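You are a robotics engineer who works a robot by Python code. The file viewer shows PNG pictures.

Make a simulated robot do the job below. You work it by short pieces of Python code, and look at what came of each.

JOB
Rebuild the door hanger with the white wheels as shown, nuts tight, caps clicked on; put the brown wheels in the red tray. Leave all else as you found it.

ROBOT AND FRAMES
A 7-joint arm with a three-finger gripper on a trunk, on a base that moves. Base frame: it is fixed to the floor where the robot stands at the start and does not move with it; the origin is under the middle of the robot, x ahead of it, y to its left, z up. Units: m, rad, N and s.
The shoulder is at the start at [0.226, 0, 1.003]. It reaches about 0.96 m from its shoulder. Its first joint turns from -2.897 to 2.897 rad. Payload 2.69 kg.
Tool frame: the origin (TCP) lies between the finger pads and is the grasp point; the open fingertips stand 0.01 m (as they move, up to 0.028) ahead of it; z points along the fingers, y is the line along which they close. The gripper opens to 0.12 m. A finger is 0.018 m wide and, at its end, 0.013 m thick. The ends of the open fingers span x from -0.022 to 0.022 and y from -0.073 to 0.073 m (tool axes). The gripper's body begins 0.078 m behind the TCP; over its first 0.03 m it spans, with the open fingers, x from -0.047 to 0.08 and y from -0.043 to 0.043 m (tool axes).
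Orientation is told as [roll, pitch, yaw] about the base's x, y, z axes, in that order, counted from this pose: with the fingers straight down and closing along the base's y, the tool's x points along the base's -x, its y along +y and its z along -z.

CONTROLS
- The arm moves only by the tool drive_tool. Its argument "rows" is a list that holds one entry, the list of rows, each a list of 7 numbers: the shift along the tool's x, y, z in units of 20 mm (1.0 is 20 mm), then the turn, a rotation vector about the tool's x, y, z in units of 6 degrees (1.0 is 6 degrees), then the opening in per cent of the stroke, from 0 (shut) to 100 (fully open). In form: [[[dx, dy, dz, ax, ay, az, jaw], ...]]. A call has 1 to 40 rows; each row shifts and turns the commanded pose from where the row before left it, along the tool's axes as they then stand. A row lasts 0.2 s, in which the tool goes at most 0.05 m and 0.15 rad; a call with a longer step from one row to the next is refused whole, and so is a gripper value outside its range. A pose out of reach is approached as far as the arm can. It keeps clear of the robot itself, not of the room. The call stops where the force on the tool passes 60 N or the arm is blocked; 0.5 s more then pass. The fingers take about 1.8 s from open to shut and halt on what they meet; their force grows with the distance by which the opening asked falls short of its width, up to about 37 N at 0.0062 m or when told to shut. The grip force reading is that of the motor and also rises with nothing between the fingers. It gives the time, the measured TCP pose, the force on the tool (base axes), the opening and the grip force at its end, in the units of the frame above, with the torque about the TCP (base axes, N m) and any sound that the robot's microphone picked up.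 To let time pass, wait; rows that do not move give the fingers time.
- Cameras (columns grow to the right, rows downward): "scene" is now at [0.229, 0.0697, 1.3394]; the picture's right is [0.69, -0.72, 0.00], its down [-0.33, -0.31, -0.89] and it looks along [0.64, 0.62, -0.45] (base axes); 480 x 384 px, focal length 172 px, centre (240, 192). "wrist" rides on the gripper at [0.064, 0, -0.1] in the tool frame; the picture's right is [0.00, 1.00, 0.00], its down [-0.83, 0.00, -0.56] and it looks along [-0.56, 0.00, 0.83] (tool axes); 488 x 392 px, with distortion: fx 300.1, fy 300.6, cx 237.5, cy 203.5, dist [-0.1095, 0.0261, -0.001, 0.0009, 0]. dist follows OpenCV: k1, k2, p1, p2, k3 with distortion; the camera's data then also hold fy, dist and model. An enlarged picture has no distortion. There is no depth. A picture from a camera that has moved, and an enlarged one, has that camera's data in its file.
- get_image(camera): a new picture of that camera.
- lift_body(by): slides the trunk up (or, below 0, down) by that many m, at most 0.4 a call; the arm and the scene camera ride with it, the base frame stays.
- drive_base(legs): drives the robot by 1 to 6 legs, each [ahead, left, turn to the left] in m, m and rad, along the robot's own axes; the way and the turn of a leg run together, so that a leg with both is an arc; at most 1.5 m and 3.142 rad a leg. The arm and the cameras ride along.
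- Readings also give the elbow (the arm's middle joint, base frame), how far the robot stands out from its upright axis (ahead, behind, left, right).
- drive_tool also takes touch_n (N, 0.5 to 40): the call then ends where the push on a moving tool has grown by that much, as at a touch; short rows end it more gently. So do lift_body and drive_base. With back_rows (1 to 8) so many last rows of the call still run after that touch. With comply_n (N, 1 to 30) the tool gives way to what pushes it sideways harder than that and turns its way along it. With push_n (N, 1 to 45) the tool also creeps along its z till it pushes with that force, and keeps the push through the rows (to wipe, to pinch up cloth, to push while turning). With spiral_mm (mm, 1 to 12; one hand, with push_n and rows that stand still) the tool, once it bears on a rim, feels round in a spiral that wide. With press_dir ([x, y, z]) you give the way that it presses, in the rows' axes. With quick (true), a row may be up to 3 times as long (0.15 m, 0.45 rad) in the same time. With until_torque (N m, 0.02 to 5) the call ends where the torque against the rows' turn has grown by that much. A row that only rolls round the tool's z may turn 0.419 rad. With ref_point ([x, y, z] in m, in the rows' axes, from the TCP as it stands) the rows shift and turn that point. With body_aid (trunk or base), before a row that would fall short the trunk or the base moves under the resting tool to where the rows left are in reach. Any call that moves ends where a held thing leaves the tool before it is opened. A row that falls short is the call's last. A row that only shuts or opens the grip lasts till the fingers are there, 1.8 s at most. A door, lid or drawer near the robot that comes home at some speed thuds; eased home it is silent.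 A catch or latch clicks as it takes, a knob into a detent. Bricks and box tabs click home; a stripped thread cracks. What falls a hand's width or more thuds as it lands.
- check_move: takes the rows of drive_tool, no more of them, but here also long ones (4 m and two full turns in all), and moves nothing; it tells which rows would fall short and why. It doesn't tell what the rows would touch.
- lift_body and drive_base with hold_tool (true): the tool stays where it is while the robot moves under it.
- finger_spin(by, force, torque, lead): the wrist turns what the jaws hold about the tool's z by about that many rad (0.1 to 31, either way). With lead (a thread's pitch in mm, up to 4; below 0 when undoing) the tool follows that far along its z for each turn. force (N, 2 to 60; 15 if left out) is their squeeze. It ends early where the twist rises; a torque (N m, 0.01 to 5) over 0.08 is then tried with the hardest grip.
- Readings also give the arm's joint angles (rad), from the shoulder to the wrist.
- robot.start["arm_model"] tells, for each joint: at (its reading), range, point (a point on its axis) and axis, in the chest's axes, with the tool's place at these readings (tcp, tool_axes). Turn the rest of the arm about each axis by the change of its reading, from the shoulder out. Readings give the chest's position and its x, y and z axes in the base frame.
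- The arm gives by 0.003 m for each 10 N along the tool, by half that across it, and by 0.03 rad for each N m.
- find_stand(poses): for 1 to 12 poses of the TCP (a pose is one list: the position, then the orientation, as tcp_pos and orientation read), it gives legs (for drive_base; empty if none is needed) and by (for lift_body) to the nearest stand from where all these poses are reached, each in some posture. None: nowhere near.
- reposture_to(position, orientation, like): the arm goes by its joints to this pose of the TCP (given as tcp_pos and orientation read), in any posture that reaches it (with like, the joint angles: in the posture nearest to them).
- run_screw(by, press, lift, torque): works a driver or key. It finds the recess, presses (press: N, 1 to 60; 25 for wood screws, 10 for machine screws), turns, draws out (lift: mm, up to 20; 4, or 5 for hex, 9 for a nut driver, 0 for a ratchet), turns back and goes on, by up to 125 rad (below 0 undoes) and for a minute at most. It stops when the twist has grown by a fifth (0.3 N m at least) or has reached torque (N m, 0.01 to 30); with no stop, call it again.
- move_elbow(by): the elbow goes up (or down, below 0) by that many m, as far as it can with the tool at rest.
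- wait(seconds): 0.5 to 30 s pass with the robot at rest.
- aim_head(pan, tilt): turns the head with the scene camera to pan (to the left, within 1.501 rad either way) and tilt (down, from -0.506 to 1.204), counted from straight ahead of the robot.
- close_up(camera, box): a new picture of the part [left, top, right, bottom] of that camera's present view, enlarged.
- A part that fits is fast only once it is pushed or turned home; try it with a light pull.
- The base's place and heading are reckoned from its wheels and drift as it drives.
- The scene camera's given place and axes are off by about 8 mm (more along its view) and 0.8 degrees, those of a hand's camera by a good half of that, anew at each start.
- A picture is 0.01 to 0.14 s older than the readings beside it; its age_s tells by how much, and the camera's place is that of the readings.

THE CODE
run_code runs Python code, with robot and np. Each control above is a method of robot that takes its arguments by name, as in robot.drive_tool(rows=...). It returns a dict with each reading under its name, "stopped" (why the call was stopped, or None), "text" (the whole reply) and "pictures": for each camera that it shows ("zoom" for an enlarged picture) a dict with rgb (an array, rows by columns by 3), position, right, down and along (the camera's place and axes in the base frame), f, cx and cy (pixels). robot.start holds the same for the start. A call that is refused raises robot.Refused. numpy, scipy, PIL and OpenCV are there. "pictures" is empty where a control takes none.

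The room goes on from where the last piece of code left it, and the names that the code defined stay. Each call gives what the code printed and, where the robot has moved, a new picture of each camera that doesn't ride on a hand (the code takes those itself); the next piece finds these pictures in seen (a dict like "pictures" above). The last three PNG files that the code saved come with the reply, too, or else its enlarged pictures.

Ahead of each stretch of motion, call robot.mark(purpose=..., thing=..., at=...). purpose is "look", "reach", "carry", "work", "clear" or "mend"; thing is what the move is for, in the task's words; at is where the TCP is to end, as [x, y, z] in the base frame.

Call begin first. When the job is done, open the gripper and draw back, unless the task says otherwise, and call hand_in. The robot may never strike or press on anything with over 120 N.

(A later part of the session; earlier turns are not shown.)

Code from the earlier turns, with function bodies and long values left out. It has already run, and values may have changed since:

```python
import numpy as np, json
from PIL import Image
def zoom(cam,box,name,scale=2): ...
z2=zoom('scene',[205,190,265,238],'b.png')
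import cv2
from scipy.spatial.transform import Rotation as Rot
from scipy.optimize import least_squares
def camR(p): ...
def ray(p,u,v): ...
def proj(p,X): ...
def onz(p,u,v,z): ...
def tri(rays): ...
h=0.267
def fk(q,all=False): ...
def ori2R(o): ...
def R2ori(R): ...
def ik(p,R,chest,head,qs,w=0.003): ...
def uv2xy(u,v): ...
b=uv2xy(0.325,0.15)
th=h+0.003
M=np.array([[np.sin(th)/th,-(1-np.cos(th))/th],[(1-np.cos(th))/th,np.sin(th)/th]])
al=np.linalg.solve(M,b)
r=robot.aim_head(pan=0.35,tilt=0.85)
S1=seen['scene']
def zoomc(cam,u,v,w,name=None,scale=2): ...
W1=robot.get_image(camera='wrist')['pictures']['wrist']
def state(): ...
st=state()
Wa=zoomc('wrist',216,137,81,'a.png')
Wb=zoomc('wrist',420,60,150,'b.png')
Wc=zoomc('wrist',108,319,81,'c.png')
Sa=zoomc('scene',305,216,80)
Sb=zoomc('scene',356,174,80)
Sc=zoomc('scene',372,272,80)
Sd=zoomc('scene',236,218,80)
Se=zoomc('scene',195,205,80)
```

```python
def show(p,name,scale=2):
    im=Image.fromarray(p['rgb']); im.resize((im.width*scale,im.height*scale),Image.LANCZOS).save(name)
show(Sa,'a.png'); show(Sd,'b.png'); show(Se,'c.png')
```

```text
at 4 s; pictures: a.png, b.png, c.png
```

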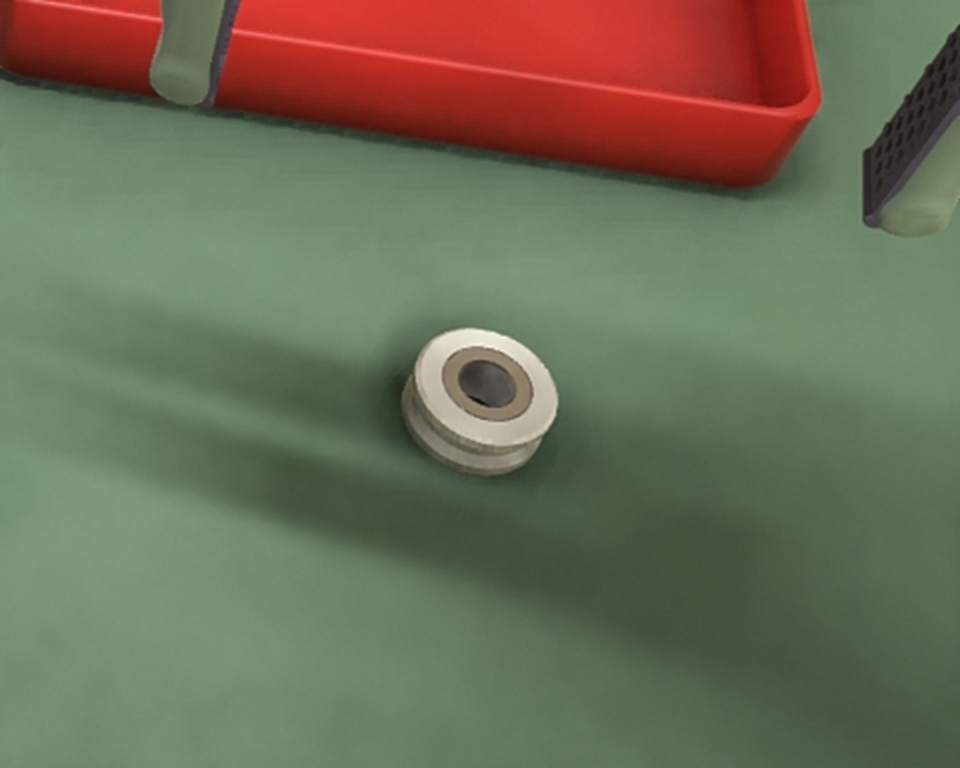

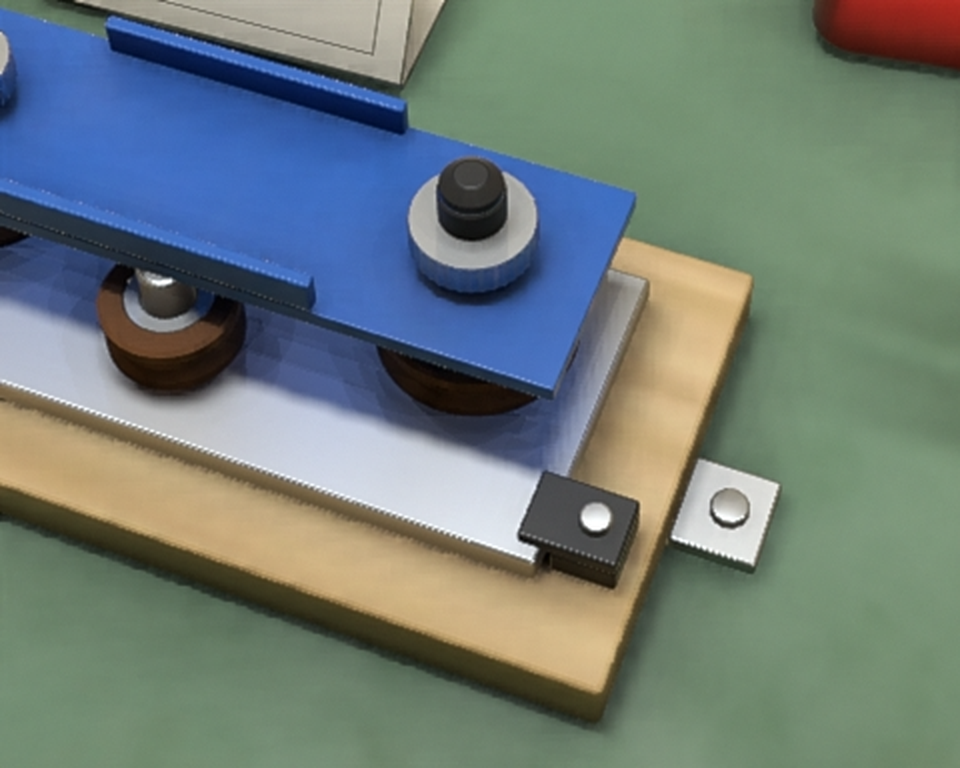

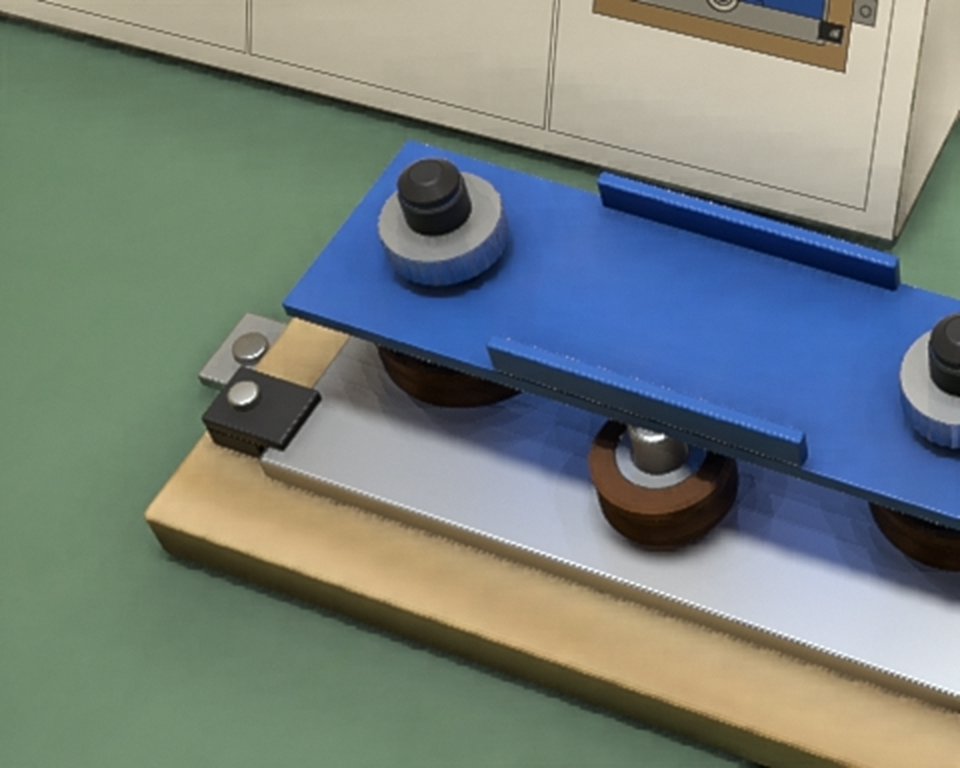

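```python
def r2(p,U,V): return ray(p,U/2,V/2)
print('w2',tri([r2(Wa,497,416),r2(Sa,487,383)]))
print('bracket c1',tri([r2(Wb,268,105),r2(Sd,753,565)]))
print('bracket c2',tri([r2(Wb,218,321),r2(Sd,780,484)]))
print('board top BR',tri([r2(Wb,322,737),r2(Sd,752,277)]))
print('steel BR',tri([r2(Wb,571,630),r2(Sd,647,280)]))
print('plate BR',tri([r2(Wb,806,691),r2(Sd,635,193)]))
Z0=z2
print('S0/S1: capR',tri([r2(Z0,668,233),r2(Sd,471,175)]),'capL',tri([r2(Z0,255,119),r2(Se,429,175)]))
print('S0/S1: plateBR',tri([r2(Z0,808,298),r2(Sd,635,193)]),'plateFR',tri([r2(Z0,720,404),r2(Sd,553,388)]),'plateFL',tri([r2(Z0,122,223),r2(Se,285,304)]))
print('S0/S1: bracket',tri([r2(Z0,920,572),r2(Sd,780,484)]))
```

```text
w2 (array([0.8283, 0.3233, 0.8843]), [0.0006835195267505464, 0.0006835195267505894])
bracket c1 (array([0.7148, 0.4095, 0.8617]), [0.00014815024392578834, 0.0001481502439257641])
bracket c2 (array([0.7361, 0.4148, 0.8634]), [5.262164824893738e-05, 5.2621648248866644e-05])
board top BR (array([0.7759, 0.4478, 0.8761]), [0.00036292844239977636, 0.00036292844240002877])
steel BR (array([0.7552, 0.4663, 0.8831]), [0.0006278709129330715, 0.0006278709129331217])
plate BR (array([0.7522, 0.4695, 0.9185]), [0.0008867614737153363, 0.0008867614737151834])
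S0/S1: capR (array([0.7114, 0.4883, 0.9547]), [0.0012789624207959944, 0.0012789624207958355]) capL (array([0.678 , 0.6181, 0.953 ]), [0.002249594987571811, 0.0022495949875717333])
S0/S1: plateBR (array([0.7465, 0.4675, 0.9271]), [0.0008820581622592038, 0.0008820581622595002]) plateFR (array([0.6936, 0.4539, 0.9245]), [0.0010315363007406951, 0.0010315363007406206]) plateFL (array([0.6452, 0.642 , 0.9221]), [0.0022212407484841624, 0.002221240748484232])
S0/S1: bracket (array([0.7323, 0.414 , 0.8693]), [0.0007233794992467857, 0.000723379499246734])
at 4 s; pictures: none, as the robot has not moved
```

```python
from scipy.interpolate import PchipInterpolator
LOG=[]
class C: pass
cur=C()
cur.p=np.array([0.8042,0.3348,0.9979]); cur.R=ori2R([0,0,0.2637]); cur.jaw=100.
def Ryaw(y): return ori2R([0,0,y])
def brief(r):
    keys=['time_s','tcp_pos','orientation','contact_force','ft_torque','width','gripper_force','joint angles','chest position']
    print(' | '.join(f"{k}:{r[k]}" for k in keys if k in r))
    known=set(keys)|{'elbow','trunk travel left (down, up)','robot x, y, heading','stands out','chest axes','head pan, tilt'}
    for line in r['text'].split('\n'):
        if line.split(':')[0] not in known: print('  >>',line)
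    if r['stopped']: print('  STOPPED:',r['stopped'])
def mkrows(seq):
    p,R=cur.p.copy(),cur.R.copy(); rows=[]
    for (P,RR,j) in seq:
        d=R.T@(P-p); w=Rot.from_matrix(R.T@RR).as_rotvec()
        rows.append([float(x) for x in np.r_[d/0.02,w/np.radians(6),np.clip(j,0,100)]]); p,R=P,RR
    return rows
def send(seq,quiet=False,**kw):
    rows=mkrows(seq)
    r=robot.drive_tool(rows=[rows],**kw)
    cur.p,cur.R,cur.jaw=seq[-1][0].copy(),seq[-1][1].copy(),seq[-1][2]
    cur.r=r; LOG.append(dict(cmd=cur.p.copy(),R=cur.R.copy(),r={k:v for k,v in r.items() if k!='pictures'},kw=kw))
    if not quiet: print('cmd',cur.p,R2ori(cur.R)); brief(r)
    return r
def plan(wps,R=None,jaw=None,step=0.035,astep=0.13,blend=0.02,jawspan=(0,1),rotspan=(0,1),nmin=2):
    """smooth path through waypoints with rounded corners"""
    pts=[cur.p.copy()]+[np.array(w,float) for w in wps]
    dense=[pts[0]]
    for i in range(1,len(pts)-1):
        a,b,c=pts[i-1],pts[i],pts[i+1]
        la,lc=np.linalg.norm(b-a),np.linalg.norm(c-b)
        ra,rc=min(blend,la*0.5),min(blend,lc*0.5)
        A=b+(a-b)/max(la,1e-9)*ra; Cc=b+(c-b)/max(lc,1e-9)*rc
        for t in np.linspace(0,1,9): dense.append((1-t)**2*A+2*t*(1-t)*b+t*t*Cc)
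    dense.append(pts[-1]); dense=np.array(dense)
    s=np.r_[0,np.cumsum(np.linalg.norm(np.diff(dense,axis=0),axis=1)+1e-12)]; L=s[-1]
    R=cur.R if R is None else R; jaw=cur.jaw if jaw is None else jaw
    w=Rot.from_matrix(cur.R.T@R).as_rotvec(); ang=np.linalg.norm(w)
    n=nmin
    while True:
        v=np.minimum(1,np.minimum(np.arange(1,n+1),np.arange(n,0,-1))/2.6); f=np.cumsum(v)/v.sum()
        fr=np.clip((f-rotspan[0])/(rotspan[1]-rotspan[0]),0,1)
        if np.max(np.diff(np.r_[0,f]))*L<=step and np.max(np.diff(np.r_[0,fr]))*ang<=astep: break
        n+=1
    seq=[]
    for fi,fri in zip(f,fr):
        P=np.array([np.interp(fi*L,s,dense[:,k]) for k in range(3)])
        fj=np.clip((fi-jawspan[0])/(jawspan[1]-jawspan[0]),0,1)
        seq.append((P,cur.R@Rot.from_rotvec(w*fri).as_matrix(),cur.jaw+(jaw-cur.jaw)*fj))
    return seq
def mark(purpose,thing,at): robot.mark(purpose=purpose,thing=thing,at=[float(x) for x in at])
HH=0.252; YAW=HH-np.pi/2
seq=plan([[0.716,0.49,1.03]],R=Ryaw(YAW),jaw=34)
print(len(seq), robot.check_move(rows=[mkrows(seq)])['text'])
mark('reach','right cap',[0.716,0.49,0.965])
r=send(seq)
W2=robot.get_image(camera='wrist')['pictures']['wrist']; show(W2,'a.png')
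print({k:v for k,v in W2.items() if k!='rgb'})
```

```text
14 every row is in reach
cmd [0.716 0.49  1.03 ] [ 0.      0.     -1.3188]
time_s:7.0 | tcp_pos:[0.7158, 0.4893, 1.03] | orientation:[-0.003, -0.003, -1.316] | contact_force:[0.6, -0.5, 0.2] | ft_torque:[0.02, -0.01, 0.0] | width:0.0413 | gripper_force:0.1 | joint angles:[0.824, 2.021, -0.969, 2.161, -0.852, 1.756, -0.012] | chest position:[0.3955, 0.2613, 1.0024]
  >> joints allow a turn about the tool's z of: [3.142, -3.142]
{'position': array([0.701 , 0.5514, 1.1283]), 'right': array([ 0.9665,  0.2564, -0.003 ]), 'down': array([ 0.2144, -0.8016,  0.5582]), 'along': array([ 0.1408, -0.5401, -0.8297]), 'f': 300.1, 'cx': 237.5, 'cy': 203.5, 'fy': 300.6, 'dist': array([-0.1095,  0.0261, -0.001 ,  0.0009,  0.    ]), 'model': 'radial', 'age_s': 0.051}
at 7 s; pictures: scene, a.png
```

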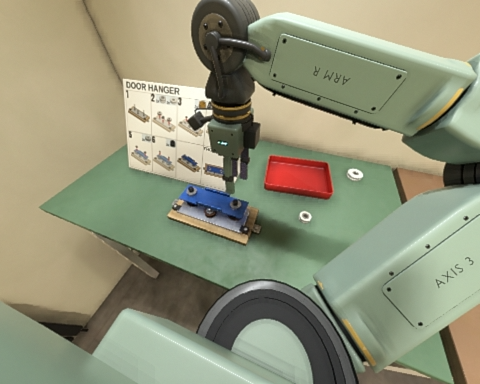

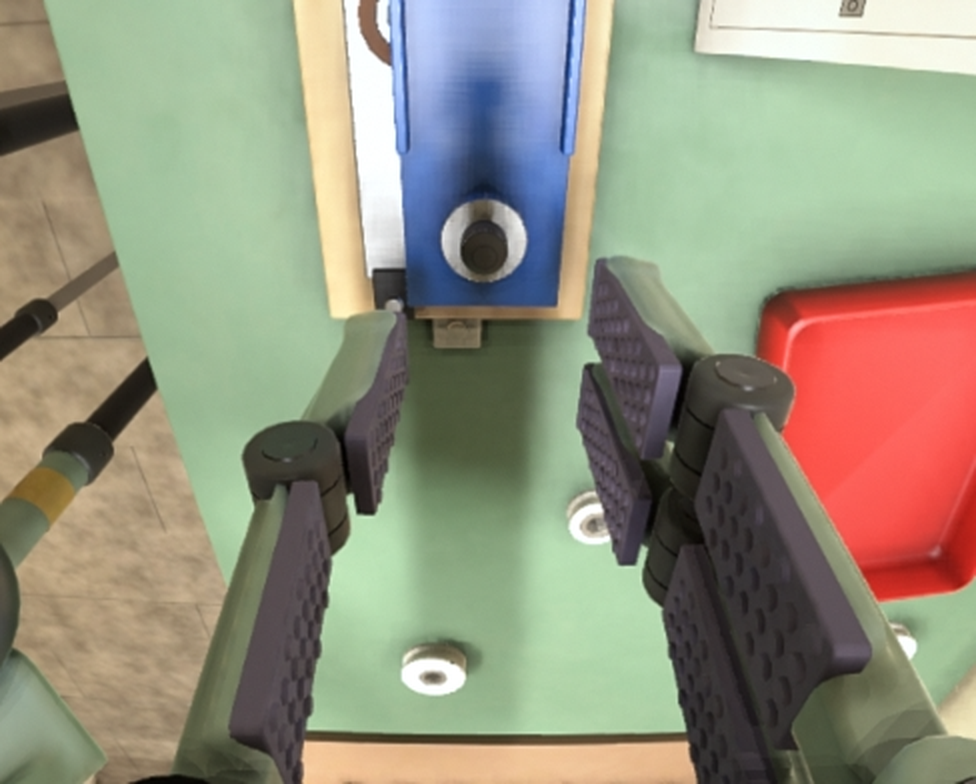

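```python
W2a=zoomc('wrist',242,125,100,'a.png')
W2b=zoomc('wrist',245,195,170,'b.png')
W2c=zoomc('wrist',235,60,170,'c.png')
W2d=zoomc('wrist',217,337,81); W2e=zoomc('wrist',296,260,81)
S2=zoomc('scene',234,190,80)
```

```text
at 7 s; pictures: a.png, b.png, c.png
```

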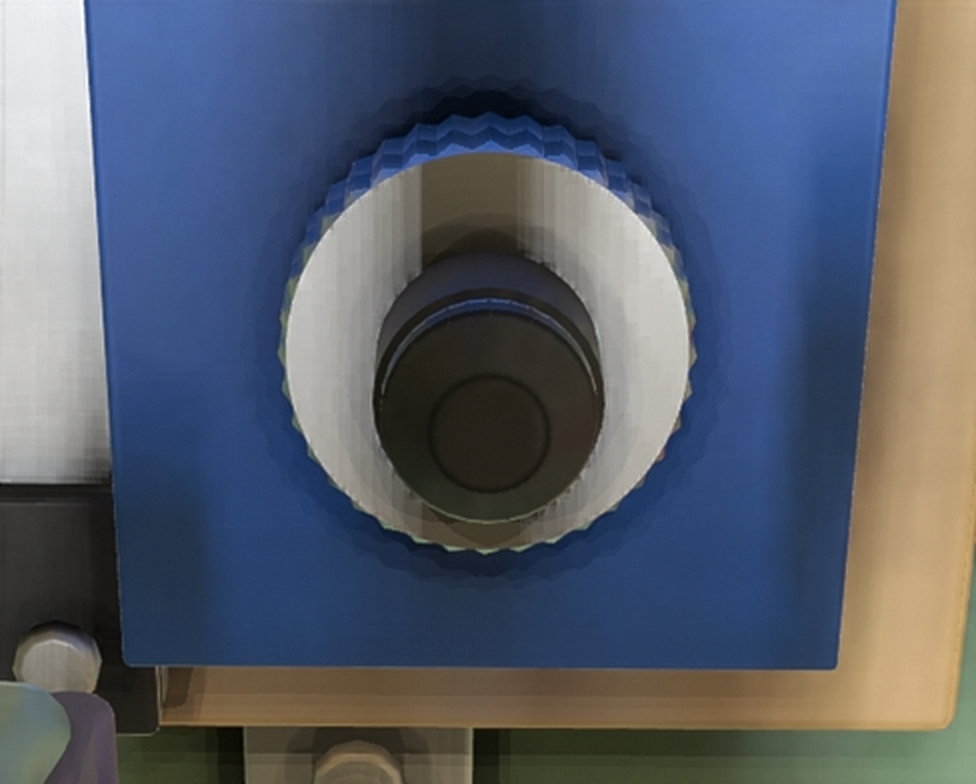

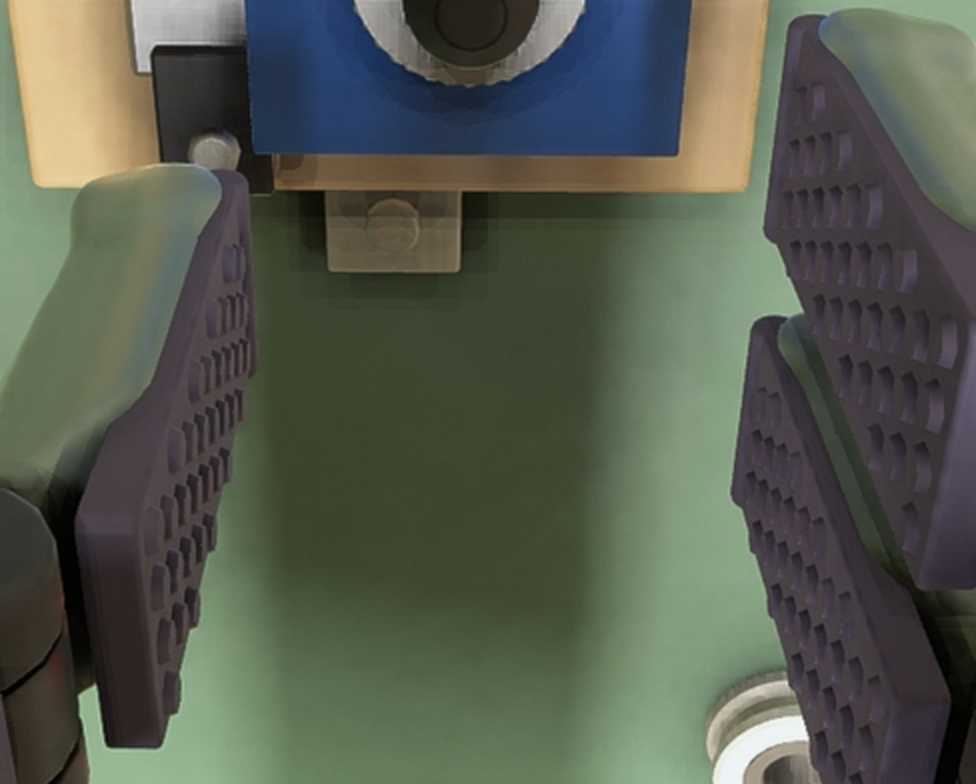

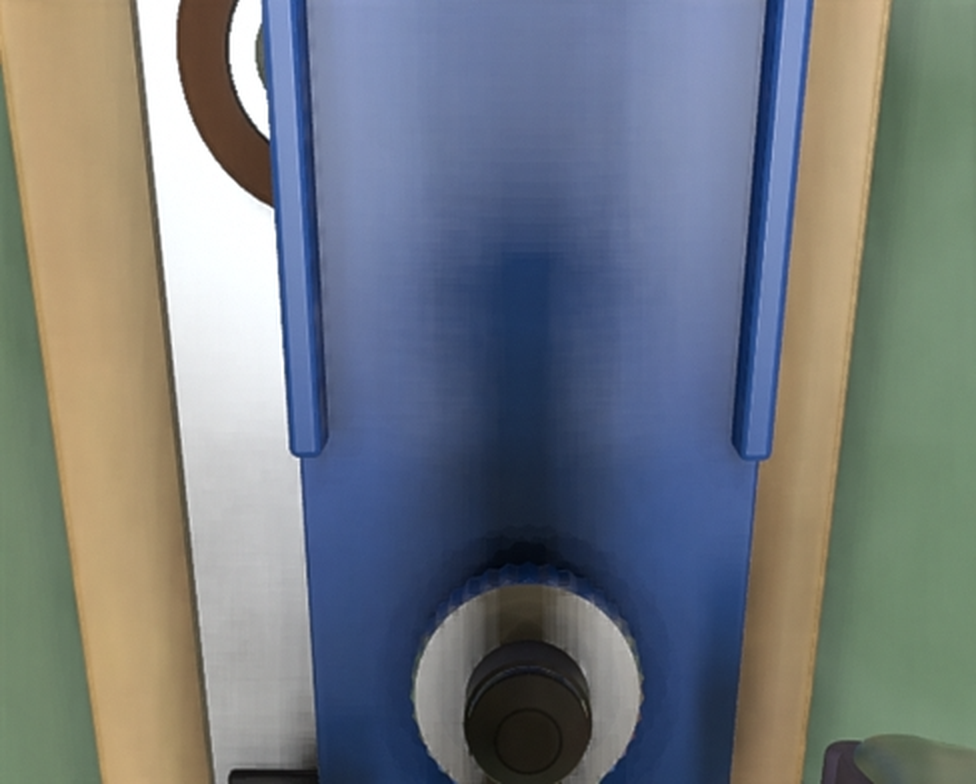

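```python
F2a=zoomc('wrist',190,207,135,'a.png')
F2b=zoomc('wrist',313,178,135,'b.png')
F2c=zoomc('wrist',306,233,135,'c.png')
```

```text
at 7 s; pictures: a.png, b.png, c.png
```

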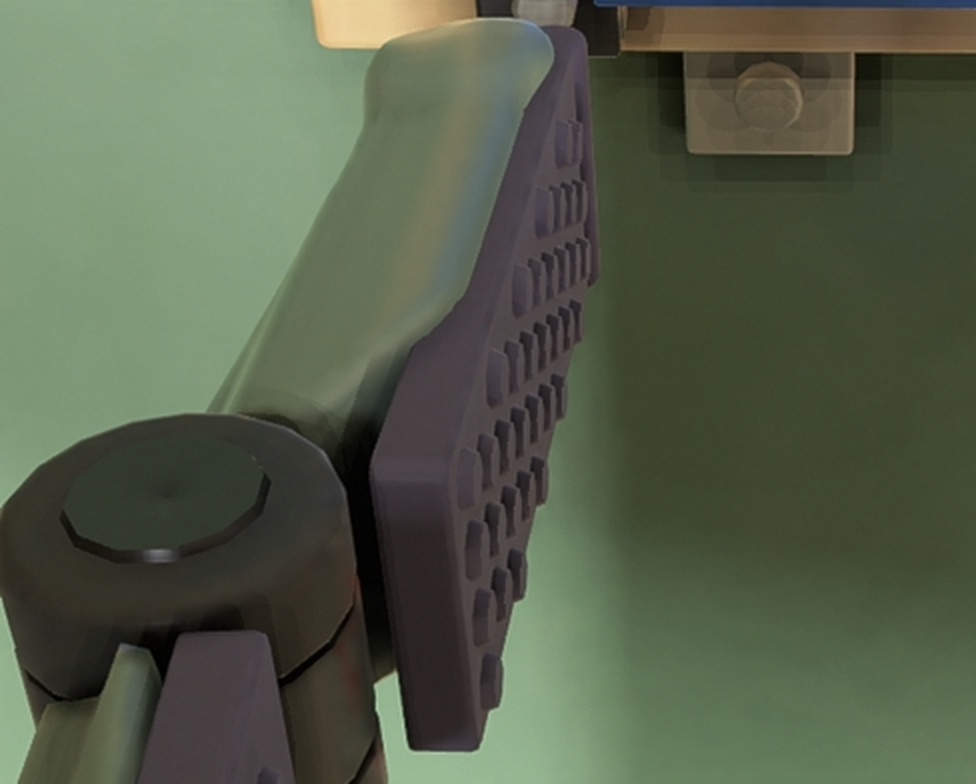

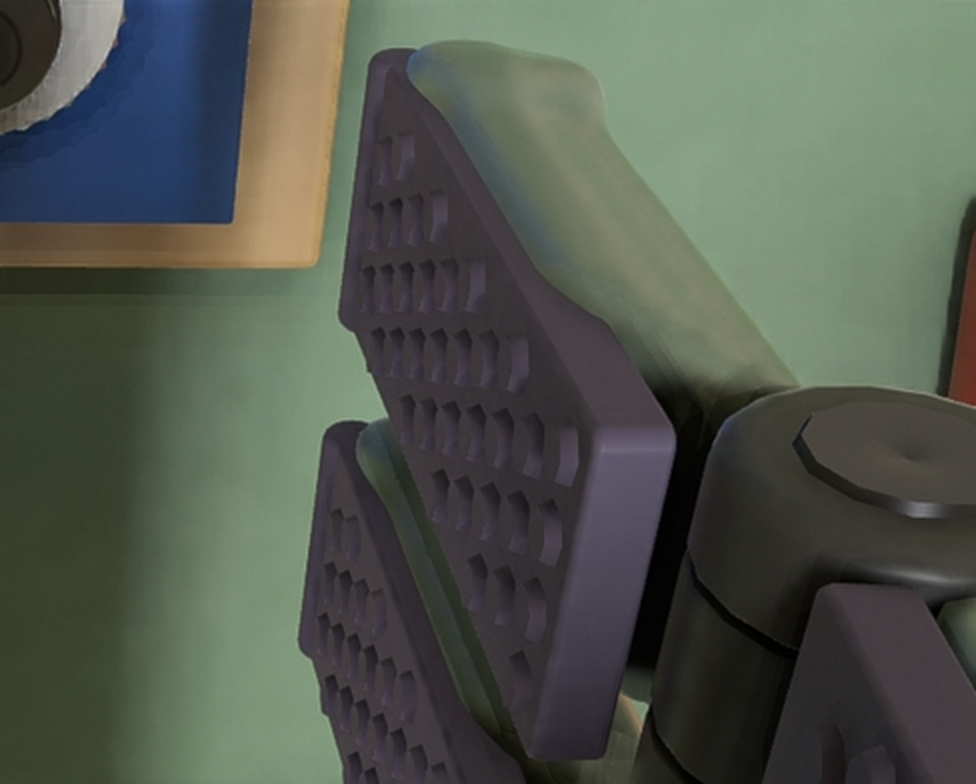

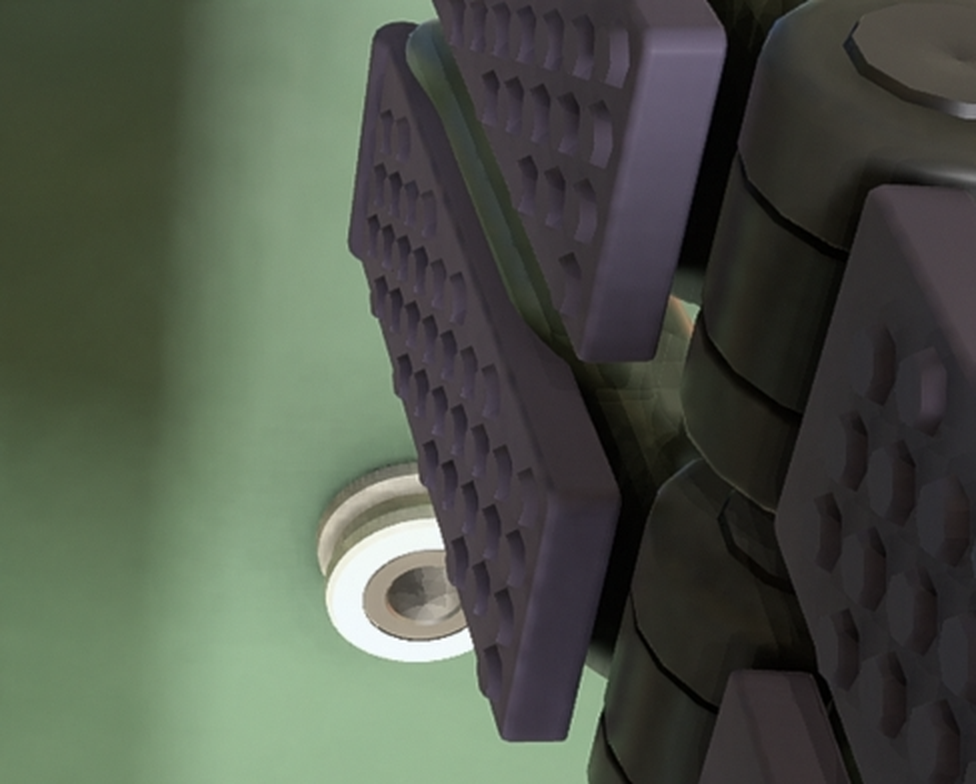

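```python
show(W2d,'a.png'); show(W2e,'b.png'); show(S2,'c.png')
```

```text
at 7 s; pictures: a.png, b.png, c.png
```

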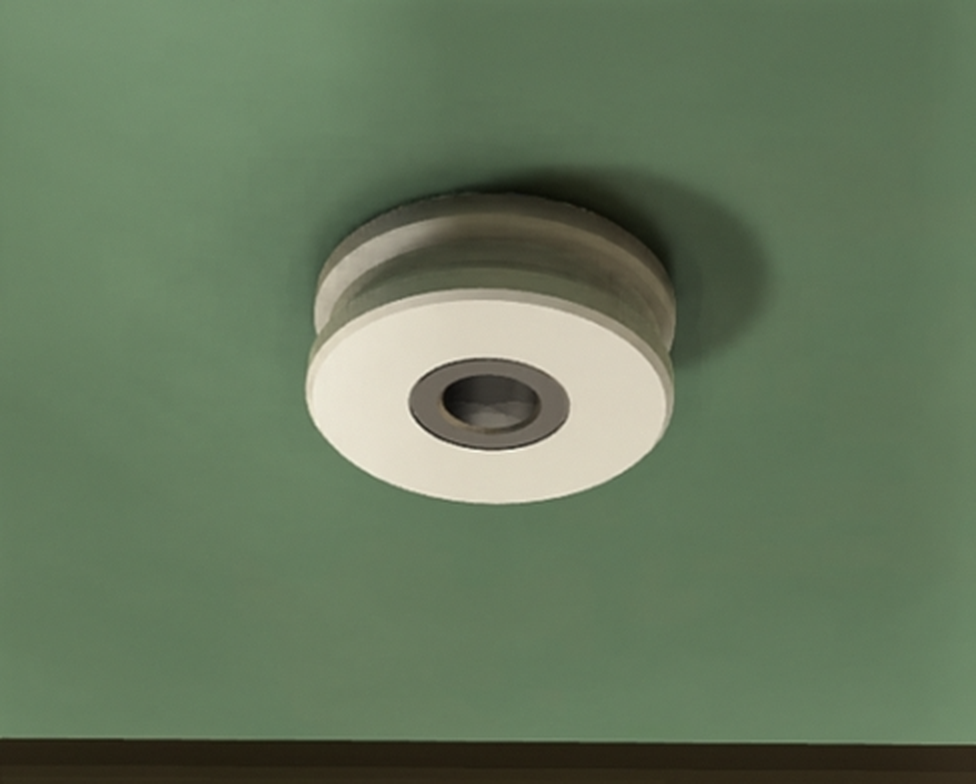

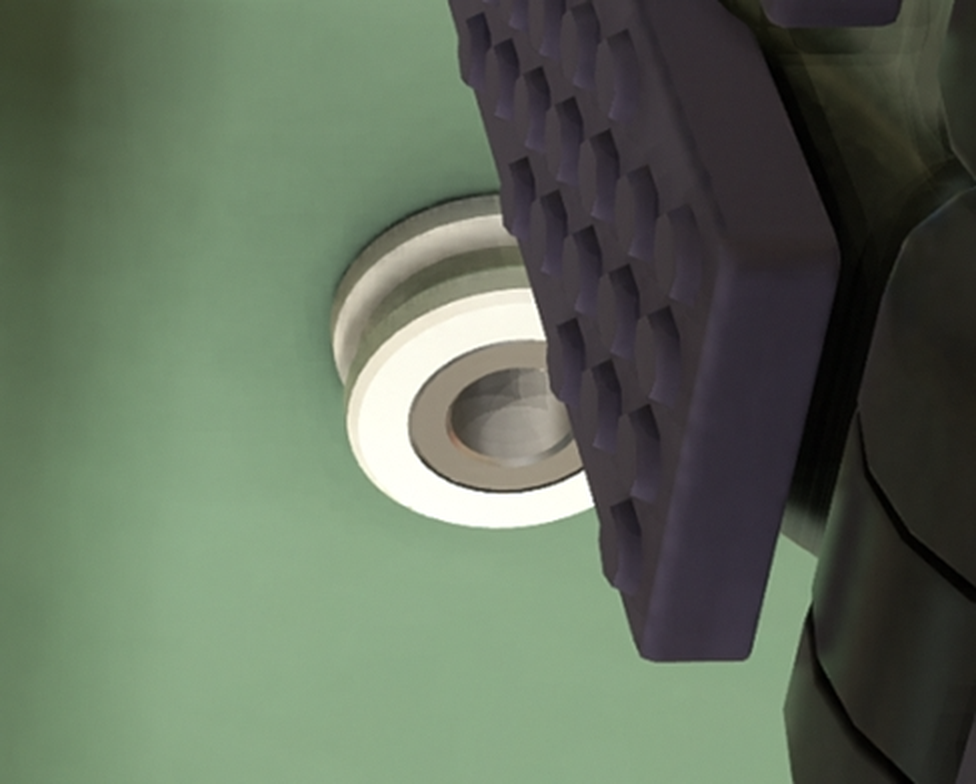

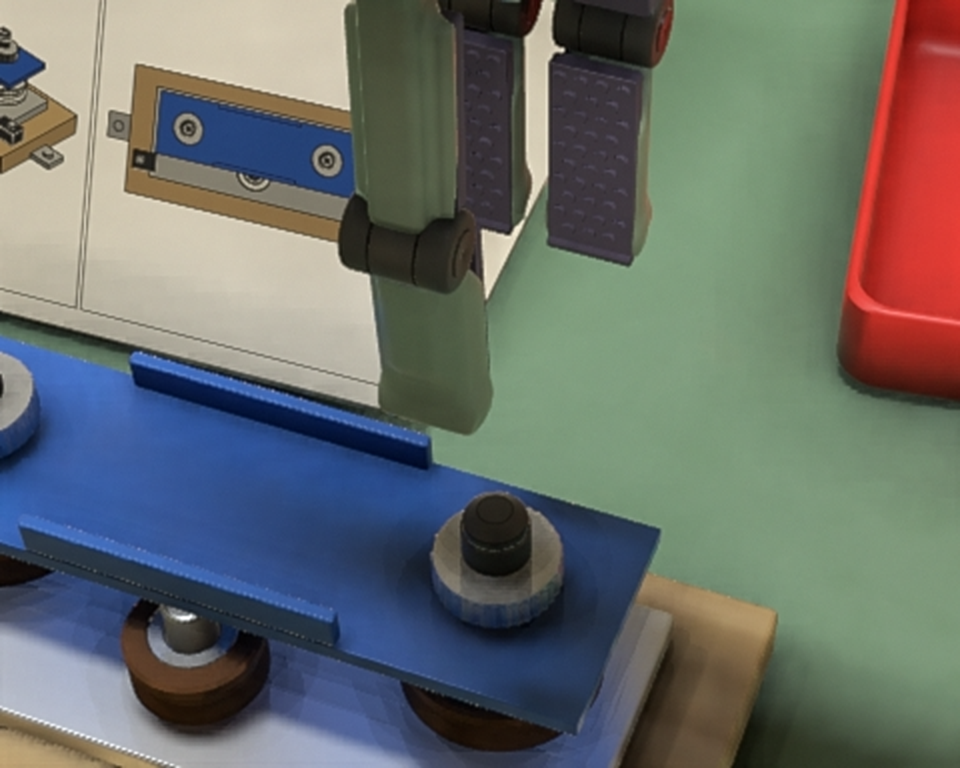

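```python
def nrm(p,U,V):
    """normalised camera coordinates from a pixel of the 2x picture"""
    u,v=U/2,V/2
    if 'dist' in p:
        K=np.array([[p['f'],0,p['cx']],[0,p.get('fy',p['f']),p['cy']],[0,0,1]])
        return cv2.undistortPoints(np.array([[[u,v]]],float),K,np.array(p['dist']))[0,0]
    return np.array([(u-p['cx'])/p['f'],(v-p['cy'])/p.get('fy',p['f'])])
a_=np.arctan2(0.5562,0.8311)
Rm0=np.array([[0,1,0],[-np.cos(a_),0,-np.sin(a_)],[-np.sin(a_),0,np.cos(a_)]]).T   # cam axes in tool frame
tm0=np.array([0.064,0,-0.1])
VIEW={'V1':(np.array([0.8041,0.3343,0.998]),ori2R([0,0,0.2635])),'V2':(np.array([0.7159,0.4895,1.03]),ori2R([-0.002,-0.002,-1.317]))}
OBS=[]
def ob(view,p,name,U,V,s=2.0): OBS.append((view,name,nrm(p,U,V),s/2/p['f']))
ob('V1',Wa,'w2',497,416);ob('S',Sa,'w2',487,383);ob('V2',W2e,'w2',515,415,3)
ob('V2',W2d,'w1',490,403);ob('V1',Wc,'w3',498,409)
ob('V1',Wb,'br1',266,103,3);ob('V1',Wb,'br2',216,322,3);ob('S',Sd,'br1',753,565);ob('S',Sd,'br2',780,484);ob('V2',F2a,'br1',688,154);ob('V2',F2a,'br2',854,154)
ob('V1',Wb,'boardBR',322,737,4);ob('S',Sd,'boardBR',752,277,3);ob('V2',W2a,'boardBR',952,728,5)
ob('V1',Wb,'plateBR',806,692);ob('S',Sd,'plateBR',635,193);ob('V2',W2a,'plateBR',837,669)
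ob('S',Sd,'plateFR',553,388);ob('V2',W2a,'plateFR',123,665)
ob('S',Sd,'capR',471,175);ob('V2',W2a,'capR',490,433)
ob('S',Sd,'nutR',473,217,3);ob('V2',W2a,'nutR',488,350)
ob('V1',Wb,'steelBR',571,630,3);ob('S',Sd,'steelBR',647,280,3)
ob('S',Sd,'ribBR',403,103,3);ob('V2',W2c,'ribBR',757,459,3);ob('S',Sd,'ribFR',312,281,3);ob('V2',W2c,'ribFR',304,456,3)
# finger features: (key, side, finger centre sign, corner sign, tip/root)
FOB=[]
def fob(key,p,side,cs,ks,tip,U,V,s=4.0): FOB.append((key,side,cs,ks,tip,nrm(p,U,V),s/2/p['f']))
fob('a',F2a,-1,0,1,1,585,30);fob('a',F2a,-1,0,-1,1,600,282);fob('a',F2a,-1,0,1,0,447,470);fob('a',F2a,-1,0,-1,0,480,750)
fob('a',F2b,1,1,1,1,371,52);fob('a',F2b,1,1,-1,1,338,324);fob('a',F2b,1,1,1,0,595,432);fob('a',F2b,1,1,-1,0,531,757)
fob('a',F2c,1,-1,1,1,375,28);fob('a',F2c,1,-1,-1,1,348,250);fob('a',F2c,1,-1,1,0,552,495);fob('a',F2c,1,-1,-1,0,503,741)
for (side,cs,ks,U,V) in [(-1,0,1,204,352),(-1,0,-1,222,423),(1,1,1,812,298),(1,1,-1,788,373),(1,-1,1,776,409),(1,-1,-1,756,472)]: fob('o',W1,side,cs,ks,1,U,V,2.0)
FW={'a':0.0413,'o':0.12}
PTS={}
def bundle(verbose=True):
    global Rm,tm,Rs,ts,PTS,VP,FZ
    views=list(VIEW); cnt={}
    for v,n,_,_ in OBS: cnt.setdefault(n,set()).add(v)
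    names=[n for n in cnt if len(cnt[n])>1]; keys=list(FW)
    def cam0(v):
        if v=='S': return np.array(S1['position']),camR(S1)
        P,R=VIEW[v]; return P+R@tm0,R@Rm0
    X0=[]
    for n in names:
        if n in PTS: X0.append(PTS[n]); continue
        rs=[]
        for v,m,x,_ in OBS:
            if m==n:
                o,R=cam0(v); d=R@np.r_[x,1]; rs.append((o,d/np.linalg.norm(d)))
        X0.append(tri(rs)[0])
    nv=len(views)
    x0=np.r_[np.zeros(12+6*nv),np.ravel(X0),[0.0085,0.013,0.04,0.0005,0.0],np.full(len(keys),0.02)]
    def unpack(x):
        Rm=Rot.from_rotvec(x[3:6]).as_matrix()@Rm0; tm=tm0+x[:3]
        ts=np.array(S1['position'])+x[6:9]; Rs=Rot.from_rotvec(x[9:12]).as_matrix()@camR(S1)
        VP={v:(VIEW[v][0]+x[12+6*i:15+6*i],Rot.from_rotvec(x[15+6*i:18+6*i]).as_matrix()@VIEW[v][1]) for i,v in enumerate(views)}
        k=12+6*nv; X=dict(zip(names,x[k:k+3*len(names)].reshape(-1,3))); k+=3*len(names)
        return Rm,tm,Rs,ts,VP,X,x[k:k+5],dict(zip(keys,x[k+5:]))
    def res(x,det=False):
        Rm,tm,Rs,ts,VP,X,g,zt=unpack(x); out=[]; lab=[]
        for v,n,xy,s in OBS:
            if n not in X: continue
            if v=='S': o,R=ts,Rs
            else: o,R=VP[v][0]+VP[v][1]@tm,VP[v][1]@Rm
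            c=R.T@(X[n]-o); out.append((c[:2]/c[2]-xy)/s); lab.append((v,n))
        for key,side,cs,ks,tip,xy,s in FOB:
            P=np.array([cs*g[1]+ks*g[0],side*(FW[key]/2+g[3]+(0 if tip else g[4])),zt[key]-(0 if tip else g[2])])
            c=Rm.T@(P-tm); out.append((c[:2]/c[2]-xy)/s); lab.append((key,side,cs,ks,tip))
        if det: return list(zip(lab,out))
        pri=[x[:3]/0.004,x[3:6]/0.008,x[6:9]/0.008,x[9:12]/0.012]
        for i in range(nv): pri+=[x[12+6*i:15+6*i]/0.0007,x[15+6*i:18+6*i]/0.002]
        pri+=[[(g[1]-0.013)/0.0005,(g[3]-0.0003)/0.0005,(zt['o']-0.010)/0.0005]]
        return np.r_[np.ravel(out),np.concatenate(pri)]
    s=least_squares(res,x0,x_scale=0.001,loss='soft_l1',f_scale=2)
    Rm,tm,Rs,ts,VP,X,g,FZ=unpack(s.x); PTS.update(X)
    if verbose:
        cov=np.linalg.inv(s.jac.T@s.jac); sd=np.sqrt(np.diag(cov))
        print('cost',s.cost,'mount',tm,s.x[3:6],'sd',sd[:6]); print('scene',s.x[6:12]); print('finger',g,FZ)
        for i,v in enumerate(views): print(v,s.x[12+6*i:18+6*i])
        for n in names: print(n,X[n])
        for l,e in res(s.x,True):
            if np.abs(e).max()>1.5: print('res',l,e.round(1))
bundle()
show(Sb,'a.png'); show(Sc,'b.png')
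```

```text
cost 13.610551084659743 mount [ 0.0655 -0.0053 -0.095 ] [ 0.0001  0.0035 -0.0057] sd [0.0006 0.0003 0.0008 0.0021 0.0041 0.0022]
scene [-0.0025 -0.0039 -0.006   0.0041  0.0058 -0.004 ]
finger [ 0.0088  0.013   0.0455 -0.      0.0018] {'a': np.float64(0.027698196713605943), 'o': np.float64(0.009910725021958468)}
V1 [-0.0003 -0.0001  0.0002 -0.0001  0.0001  0.0006]
V2 [ 0.0003  0.0001 -0.0002  0.0002 -0.0001 -0.0001]
w2 [0.833  0.3195 0.8635]
br1 [0.7113 0.4065 0.8525]
br2 [0.7338 0.4126 0.8526]
boardBR [0.7743 0.4463 0.8657]
plateBR [0.7497 0.4672 0.9108]
plateFR [0.6937 0.4526 0.9109]
capR [0.7143 0.4886 0.9389]
nutR [0.7142 0.489  0.923 ]
steelBR [0.7528 0.4645 0.8739]
ribBR [0.7333 0.5231 0.9218]
ribFR [0.6809 0.5092 0.9205]
at 7 s; pictures: a.png, b.png
```

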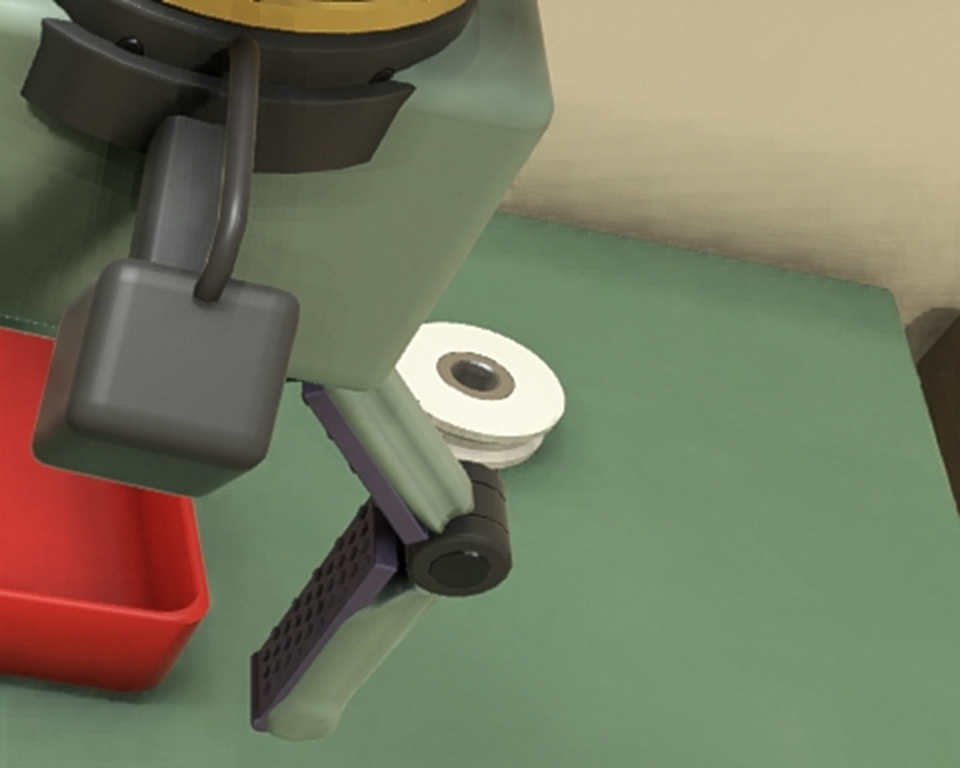

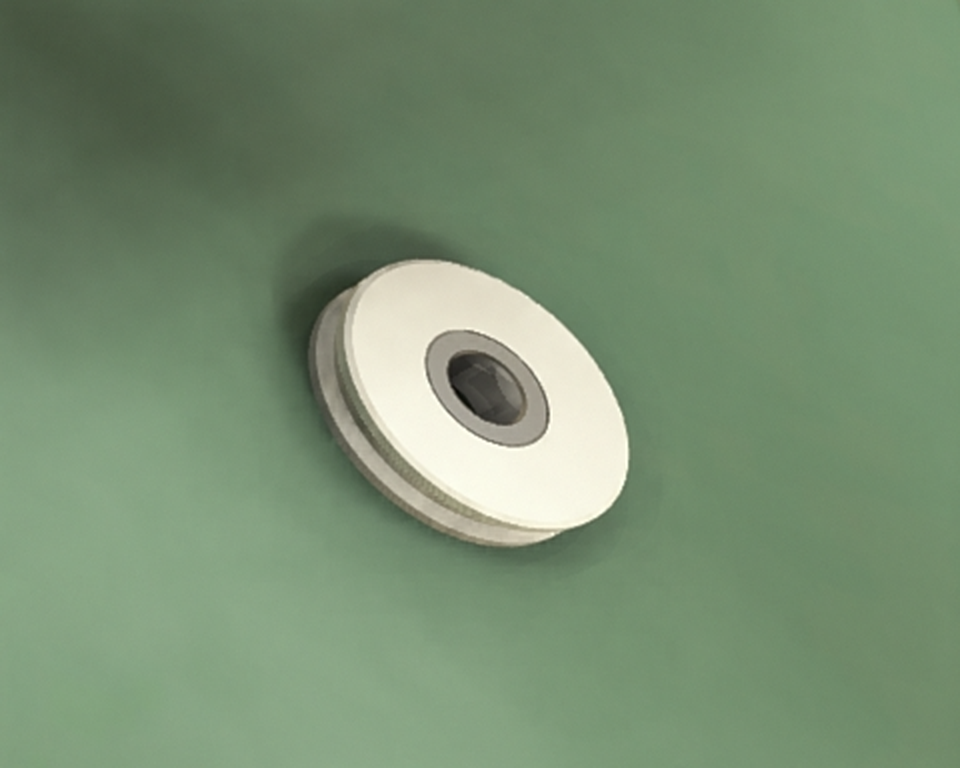

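```python
ob('S',Sb,'w3',476,375);ob('S',Sc,'w1',488,388)
bundle()
def cal(p,view):
    """picture with the calibrated camera pose"""
    q=dict(p)
    if view=='S': o,R=ts,Rs
    else:
        P,RR=VP[view] if isinstance(view,str) else view
        o,R=P+RR@tm,RR@Rm
    q['position']=o; q['right'],q['down'],q['along']=R.T; return q
def oz(p,U,V,z): return onz(p,U/2,V/2,z)
q=cal(W2a,'V2')
zc=PTS['capR'][2]; zn=PTS['nutR'][2]
print('nut dia',np.linalg.norm(oz(q,286,350,zn)-oz(q,690,350,zn)),np.linalg.norm(oz(q,278,355,zn-0.002)-oz(q,697,355,zn-0.002)))
print('cap dia',np.linalg.norm(oz(q,374,405,zc-0.005)-oz(q,604,405,zc-0.005)), np.linalg.norm(oz(q,377,350,zn)-oz(q,599,350,zn)))
print('nut circle', oz(q,488,152,zn),oz(q,488,548,zn), 'cap base', oz(q,488,252,zn))
q=cal(Se,'S')
print('capL',oz(q,429,175,zc),'nutL',oz(q,441,217,zn),'plateFL',oz(q,285,304,0.9108),'plateBL',oz(q,409,142,0.9108))
print('ribs',oz(q,491,340,0.921),oz(q,603,175,0.921),oz(q,800,434,0.921),oz(q,897,257,0.921))
q=cal(W2d,'V2'); print('w1 dia',np.linalg.norm(oz(q,305,398,PTS['w1'][2])-oz(q,674,405,PTS['w1'][2])), 'bore',np.linalg.norm(oz(q,444,402,PTS['w1'][2])-oz(q,538,403,PTS['w1'][2])))
q=cal(Wa,'V1'); print('w2 dia',np.linalg.norm(oz(q,247,400,PTS['w2'][2])-oz(q,747,410,PTS['w2'][2])), 'bore',np.linalg.norm(oz(q,403,416,PTS['w2'][2])-oz(q,592,416,PTS['w2'][2])))
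q=cal(S1,'S')
for n,(u,v) in dict(FL=(40,206),sheetBL=(129,168),sheetBR=(229,192),edge=(160,258),boardFL=(167,218),boardFR=(246,244)).items(): print(n,onz(q,u,v,0.848))
q=cal(W1,'V1')
for U,V in [(298,495),(755,455),(720,650),(370,675)]: print('tray rim',oz(q,U,V,0.878))
for U,V in [(312,455),(730,412)]: print('tray foot',oz(q,U,V,0.85))
```

```text
cost 13.815967416719229 mount [ 0.0655 -0.0053 -0.095 ] [ 0.0003  0.0039 -0.0057] sd [0.0006 0.0003 0.0008 0.0021 0.004  0.0022]
scene [-0.0016 -0.0026 -0.0051  0.0019  0.0085 -0.0055]
finger [0.0088 0.013  0.0456 0.     0.0018] {'a': np.float64(0.02771910365238768), 'o': np.float64(0.009914004668027861)}
V1 [-0.0003 -0.0001  0.0003 -0.0001 -0.      0.0006]
V2 [ 0.0003  0.0001 -0.0002  0.0004  0.     -0.0001]
w2 [0.8331 0.3194 0.8632]
w1 [0.7726 0.1301 0.862 ]
w3 [1.1254 0.2355 0.8561]
br1 [0.7113 0.4066 0.8523]
br2 [0.7338 0.4127 0.8524]
boardBR [0.7743 0.4463 0.8655]
plateBR [0.7497 0.4672 0.9107]
plateFR [0.6936 0.4528 0.9111]
capR [0.7143 0.4887 0.9391]
nutR [0.7142 0.4891 0.9231]
steelBR [0.7528 0.4646 0.8737]
ribBR [0.7333 0.5232 0.9218]
ribFR [0.6809 0.5093 0.9207]
nut dia 0.02894660266637613 0.030349218555935784
cap dia 0.015754539788752374 0.015906301188591668
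nut circle [0.7105 0.5024 0.9231] [0.7181 0.4747 0.9231] cap base [0.7123 0.4958 0.9231]
capL [0.6803 0.6198 0.9391] nutL [0.6805 0.6209 0.9231] plateFL [0.6453 0.6418 0.9108] plateBL [0.7004 0.6564 0.9108]
ribs [0.6611 0.5857 0.921 ] [0.7143 0.5996 0.921 ] [0.6812 0.5102 0.921 ] [0.7346 0.5236 0.921 ]
w1 dia 0.05024479755315576 bore 0.01280637585118131
w2 dia 0.03402775803241461 bore 0.012893420237123211
FL [0.3898 1.0437 0.848 ]
sheetBL [0.6636 0.9753 0.848 ]
sheetBR [0.7887 0.5727 0.848 ]
edge [0.5053 0.5824 0.848 ]
boardFL [0.5964 0.6652 0.848 ]
boardFR [0.6651 0.4196 0.848 ]
tray rim [0.9517 0.281  0.878 ]
tray rim [0.8707 0.4829 0.878 ]
tray rim [1.0129 0.5439 0.878 ]
tray rim [1.0941 0.34   0.878 ]
tray foot [0.9489 0.2813 0.85  ]
tray foot [0.8666 0.4782 0.85  ]
at 7 s; pictures: none, as the robot has not moved
```

```python
from scipy.ndimage import map_coordinates, gaussian_filter
def jawp(w): return w/0.12*100
def pose_read(r=None):
    r=r or cur.r
    return np.array(r['tcp_pos']),ori2R(r['orientation'])
def wz(X,w,name=None,pose=None):
    """enlarged hand picture centred on the 3D point X, with calibrated pose"""
    pose=pose or (cur.p.copy(),cur.R.copy())
    u,v=proj(cal(W2,pose),X)[0]
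    return cal(zoomc('wrist',u,v,w,name),pose)
def sz(X,w=80,name=None):
    u,v=proj(cal(S1,'S'),X)[0]
    return cal(zoomc('scene',u,v,w,name),'S')
def circ(X,r,ang): return np.array(X)+r*np.stack([np.cos(ang),np.sin(ang),0*ang],1)
def edgepts(p,X,r,arcs,srch,pol=0,n=120):
    img=gaussian_filter(p['rgb'].astype(float),(0.8,0.8,0))
    # angles counted from the direction to the hand camera (tool +x)
    ang=np.concatenate([np.radians(np.arange(a,b,360/n)) for a,b in arcs])+YAW+np.pi
    uv=proj(p,circ(X,r,ang)); uv2=proj(p,circ(X,r,ang+0.01))
    t=uv2-uv; t/=np.linalg.norm(t,axis=1)[:,None]; nn=np.stack([t[:,1],-t[:,0]],1)
    c=proj(p,X)[0]; nn*=np.sign(((uv-c)*nn).sum(1))[:,None]
    s=np.arange(-srch,srch+0.01,0.25); out=[]
    H,W=img.shape[:2]
    for a,b in zip(uv,nn):
        P=a+s[:,None]*b
        if P.min()<1 or P[:,0].max()>W-1 or P[:,1].max()>H-1: continue
        pr=np.stack([map_coordinates(img[...,k],[P[:,1]-0.5,P[:,0]-0.5],order=1) for k in range(3)],1)
        g=np.gradient(pr,axis=0); m=np.linalg.norm(g,axis=1)
        if pol: m=m*(np.sign(g.sum(1))==pol)
        m=gaussian_filter(m,1.0); i=np.argmax(m)
        if 0<i<len(s)-1 and m[i]>0.6: out.append(P[i])
    return np.array(out)
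def fitc(p,X,r,arcs=((0,360),),free='r',srch=(14,6,3),pol=0,name=None,quiet=False):
    X=np.array(X,float)
    for sr in srch:
        E=edgepts(p,X,r,arcs,sr,pol)
        D=np.array([ray(p,*e)[1] for e in E]); o=np.array(p['position'])
        def un(x):
            return (np.array([x[0],x[1],x[2] if 'z' in free else X[2]]), x[2] if 'r' in free else r)
        def f(x):
            Xc,rr=un(x); P=o+D*((Xc[2]-o[2])/D[:,2])[:,None]
            return np.r_[(np.linalg.norm(P[:,:2]-Xc[:2],axis=1)-rr)*1000,0.0 if free else x[2]-r]
        s=least_squares(f,[X[0],X[1],X[2] if 'z' in free else r],loss='cauchy',f_scale=0.02*sr+0.03,x_scale=0.001)
        X,r=un(s.x)
    e=s.fun[:-1]
    if not quiet: print('fit',(X*1000).round(2),'dia',round(2000*r,2),'n',len(e),'inl',int((np.abs(e)<0.12).sum()),'med',np.median(np.abs(e)).round(3))
    if name: draw(p,name,[(X,r)],E)
    return X,r
def draw(p,name,circles=(),E=(),pts=()):
    im=np.array(Image.fromarray(p['rgb']).resize((p['rgb'].shape[1]*2,p['rgb'].shape[0]*2),Image.LANCZOS))
    for X,r in circles:
        uv=proj(p,circ(X,r,np.linspace(0,2*np.pi,90)))*2-0.5
        for a in uv: cv2.circle(im,(int(round(a[0])),int(round(a[1]))),1,(255,0,255),-1)
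    for e in E: cv2.circle(im,(int(round(e[0]*2-.5)),int(round(e[1]*2-.5))),1,(0,255,0),-1)
    for X in pts:
        a=proj(p,X)[0]*2-0.5; cv2.drawMarker(im,(int(round(a[0])),int(round(a[1]))),(255,255,0),cv2.MARKER_CROSS,12,1)
    Image.fromarray(im).save(name)
def intool(X,pose=None):
    P,R=pose or (cur.p,cur.R); return R.T@(np.array(X)-P)
XN,RN=fitc(cal(W2a,'V2'),PTS['nutR'],0.0145,srch=(5,3,2))
SR=XN[:2].copy()
eu=np.array([np.cos(HH),np.sin(HH),0]); ev=np.array([-np.sin(HH),np.cos(HH),0]); ez=np.array([0,0,1.])
mark('reach','right cap',np.r_[SR,0.9535])
r=send(plan([np.r_[SR,0.9545]-0.0005*eu],jaw=jawp(0.028),step=0.025))
W3=wz(np.r_[SR,0.925],120,'a.png')
S3=sz(np.r_[SR,0.93],80,'b.png')
```

```text
fit [714.32 488.47 923.14] dia 28.98 n 112 inl 106 med 0.026
cmd [0.7138 0.4883 0.9545] [ 0.      0.     -1.3188]
time_s:8.6 | tcp_pos:[0.7131, 0.4886, 0.9541] | orientation:[0.004, -0.002, -1.317] | contact_force:[0.1, 0.7, 0.4] | ft_torque:[-0.01, -0.03, 0.01] | width:0.0321 | gripper_force:0.4 | joint angles:[0.833, 1.95, -1.105, 2.318, -0.986, 1.627, 0.033] | chest position:[0.3955, 0.2613, 1.0024]
  >> joints allow a turn about the tool's z of: [2.967, -3.142]
at 9 s; pictures: scene, a.png, b.png
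```

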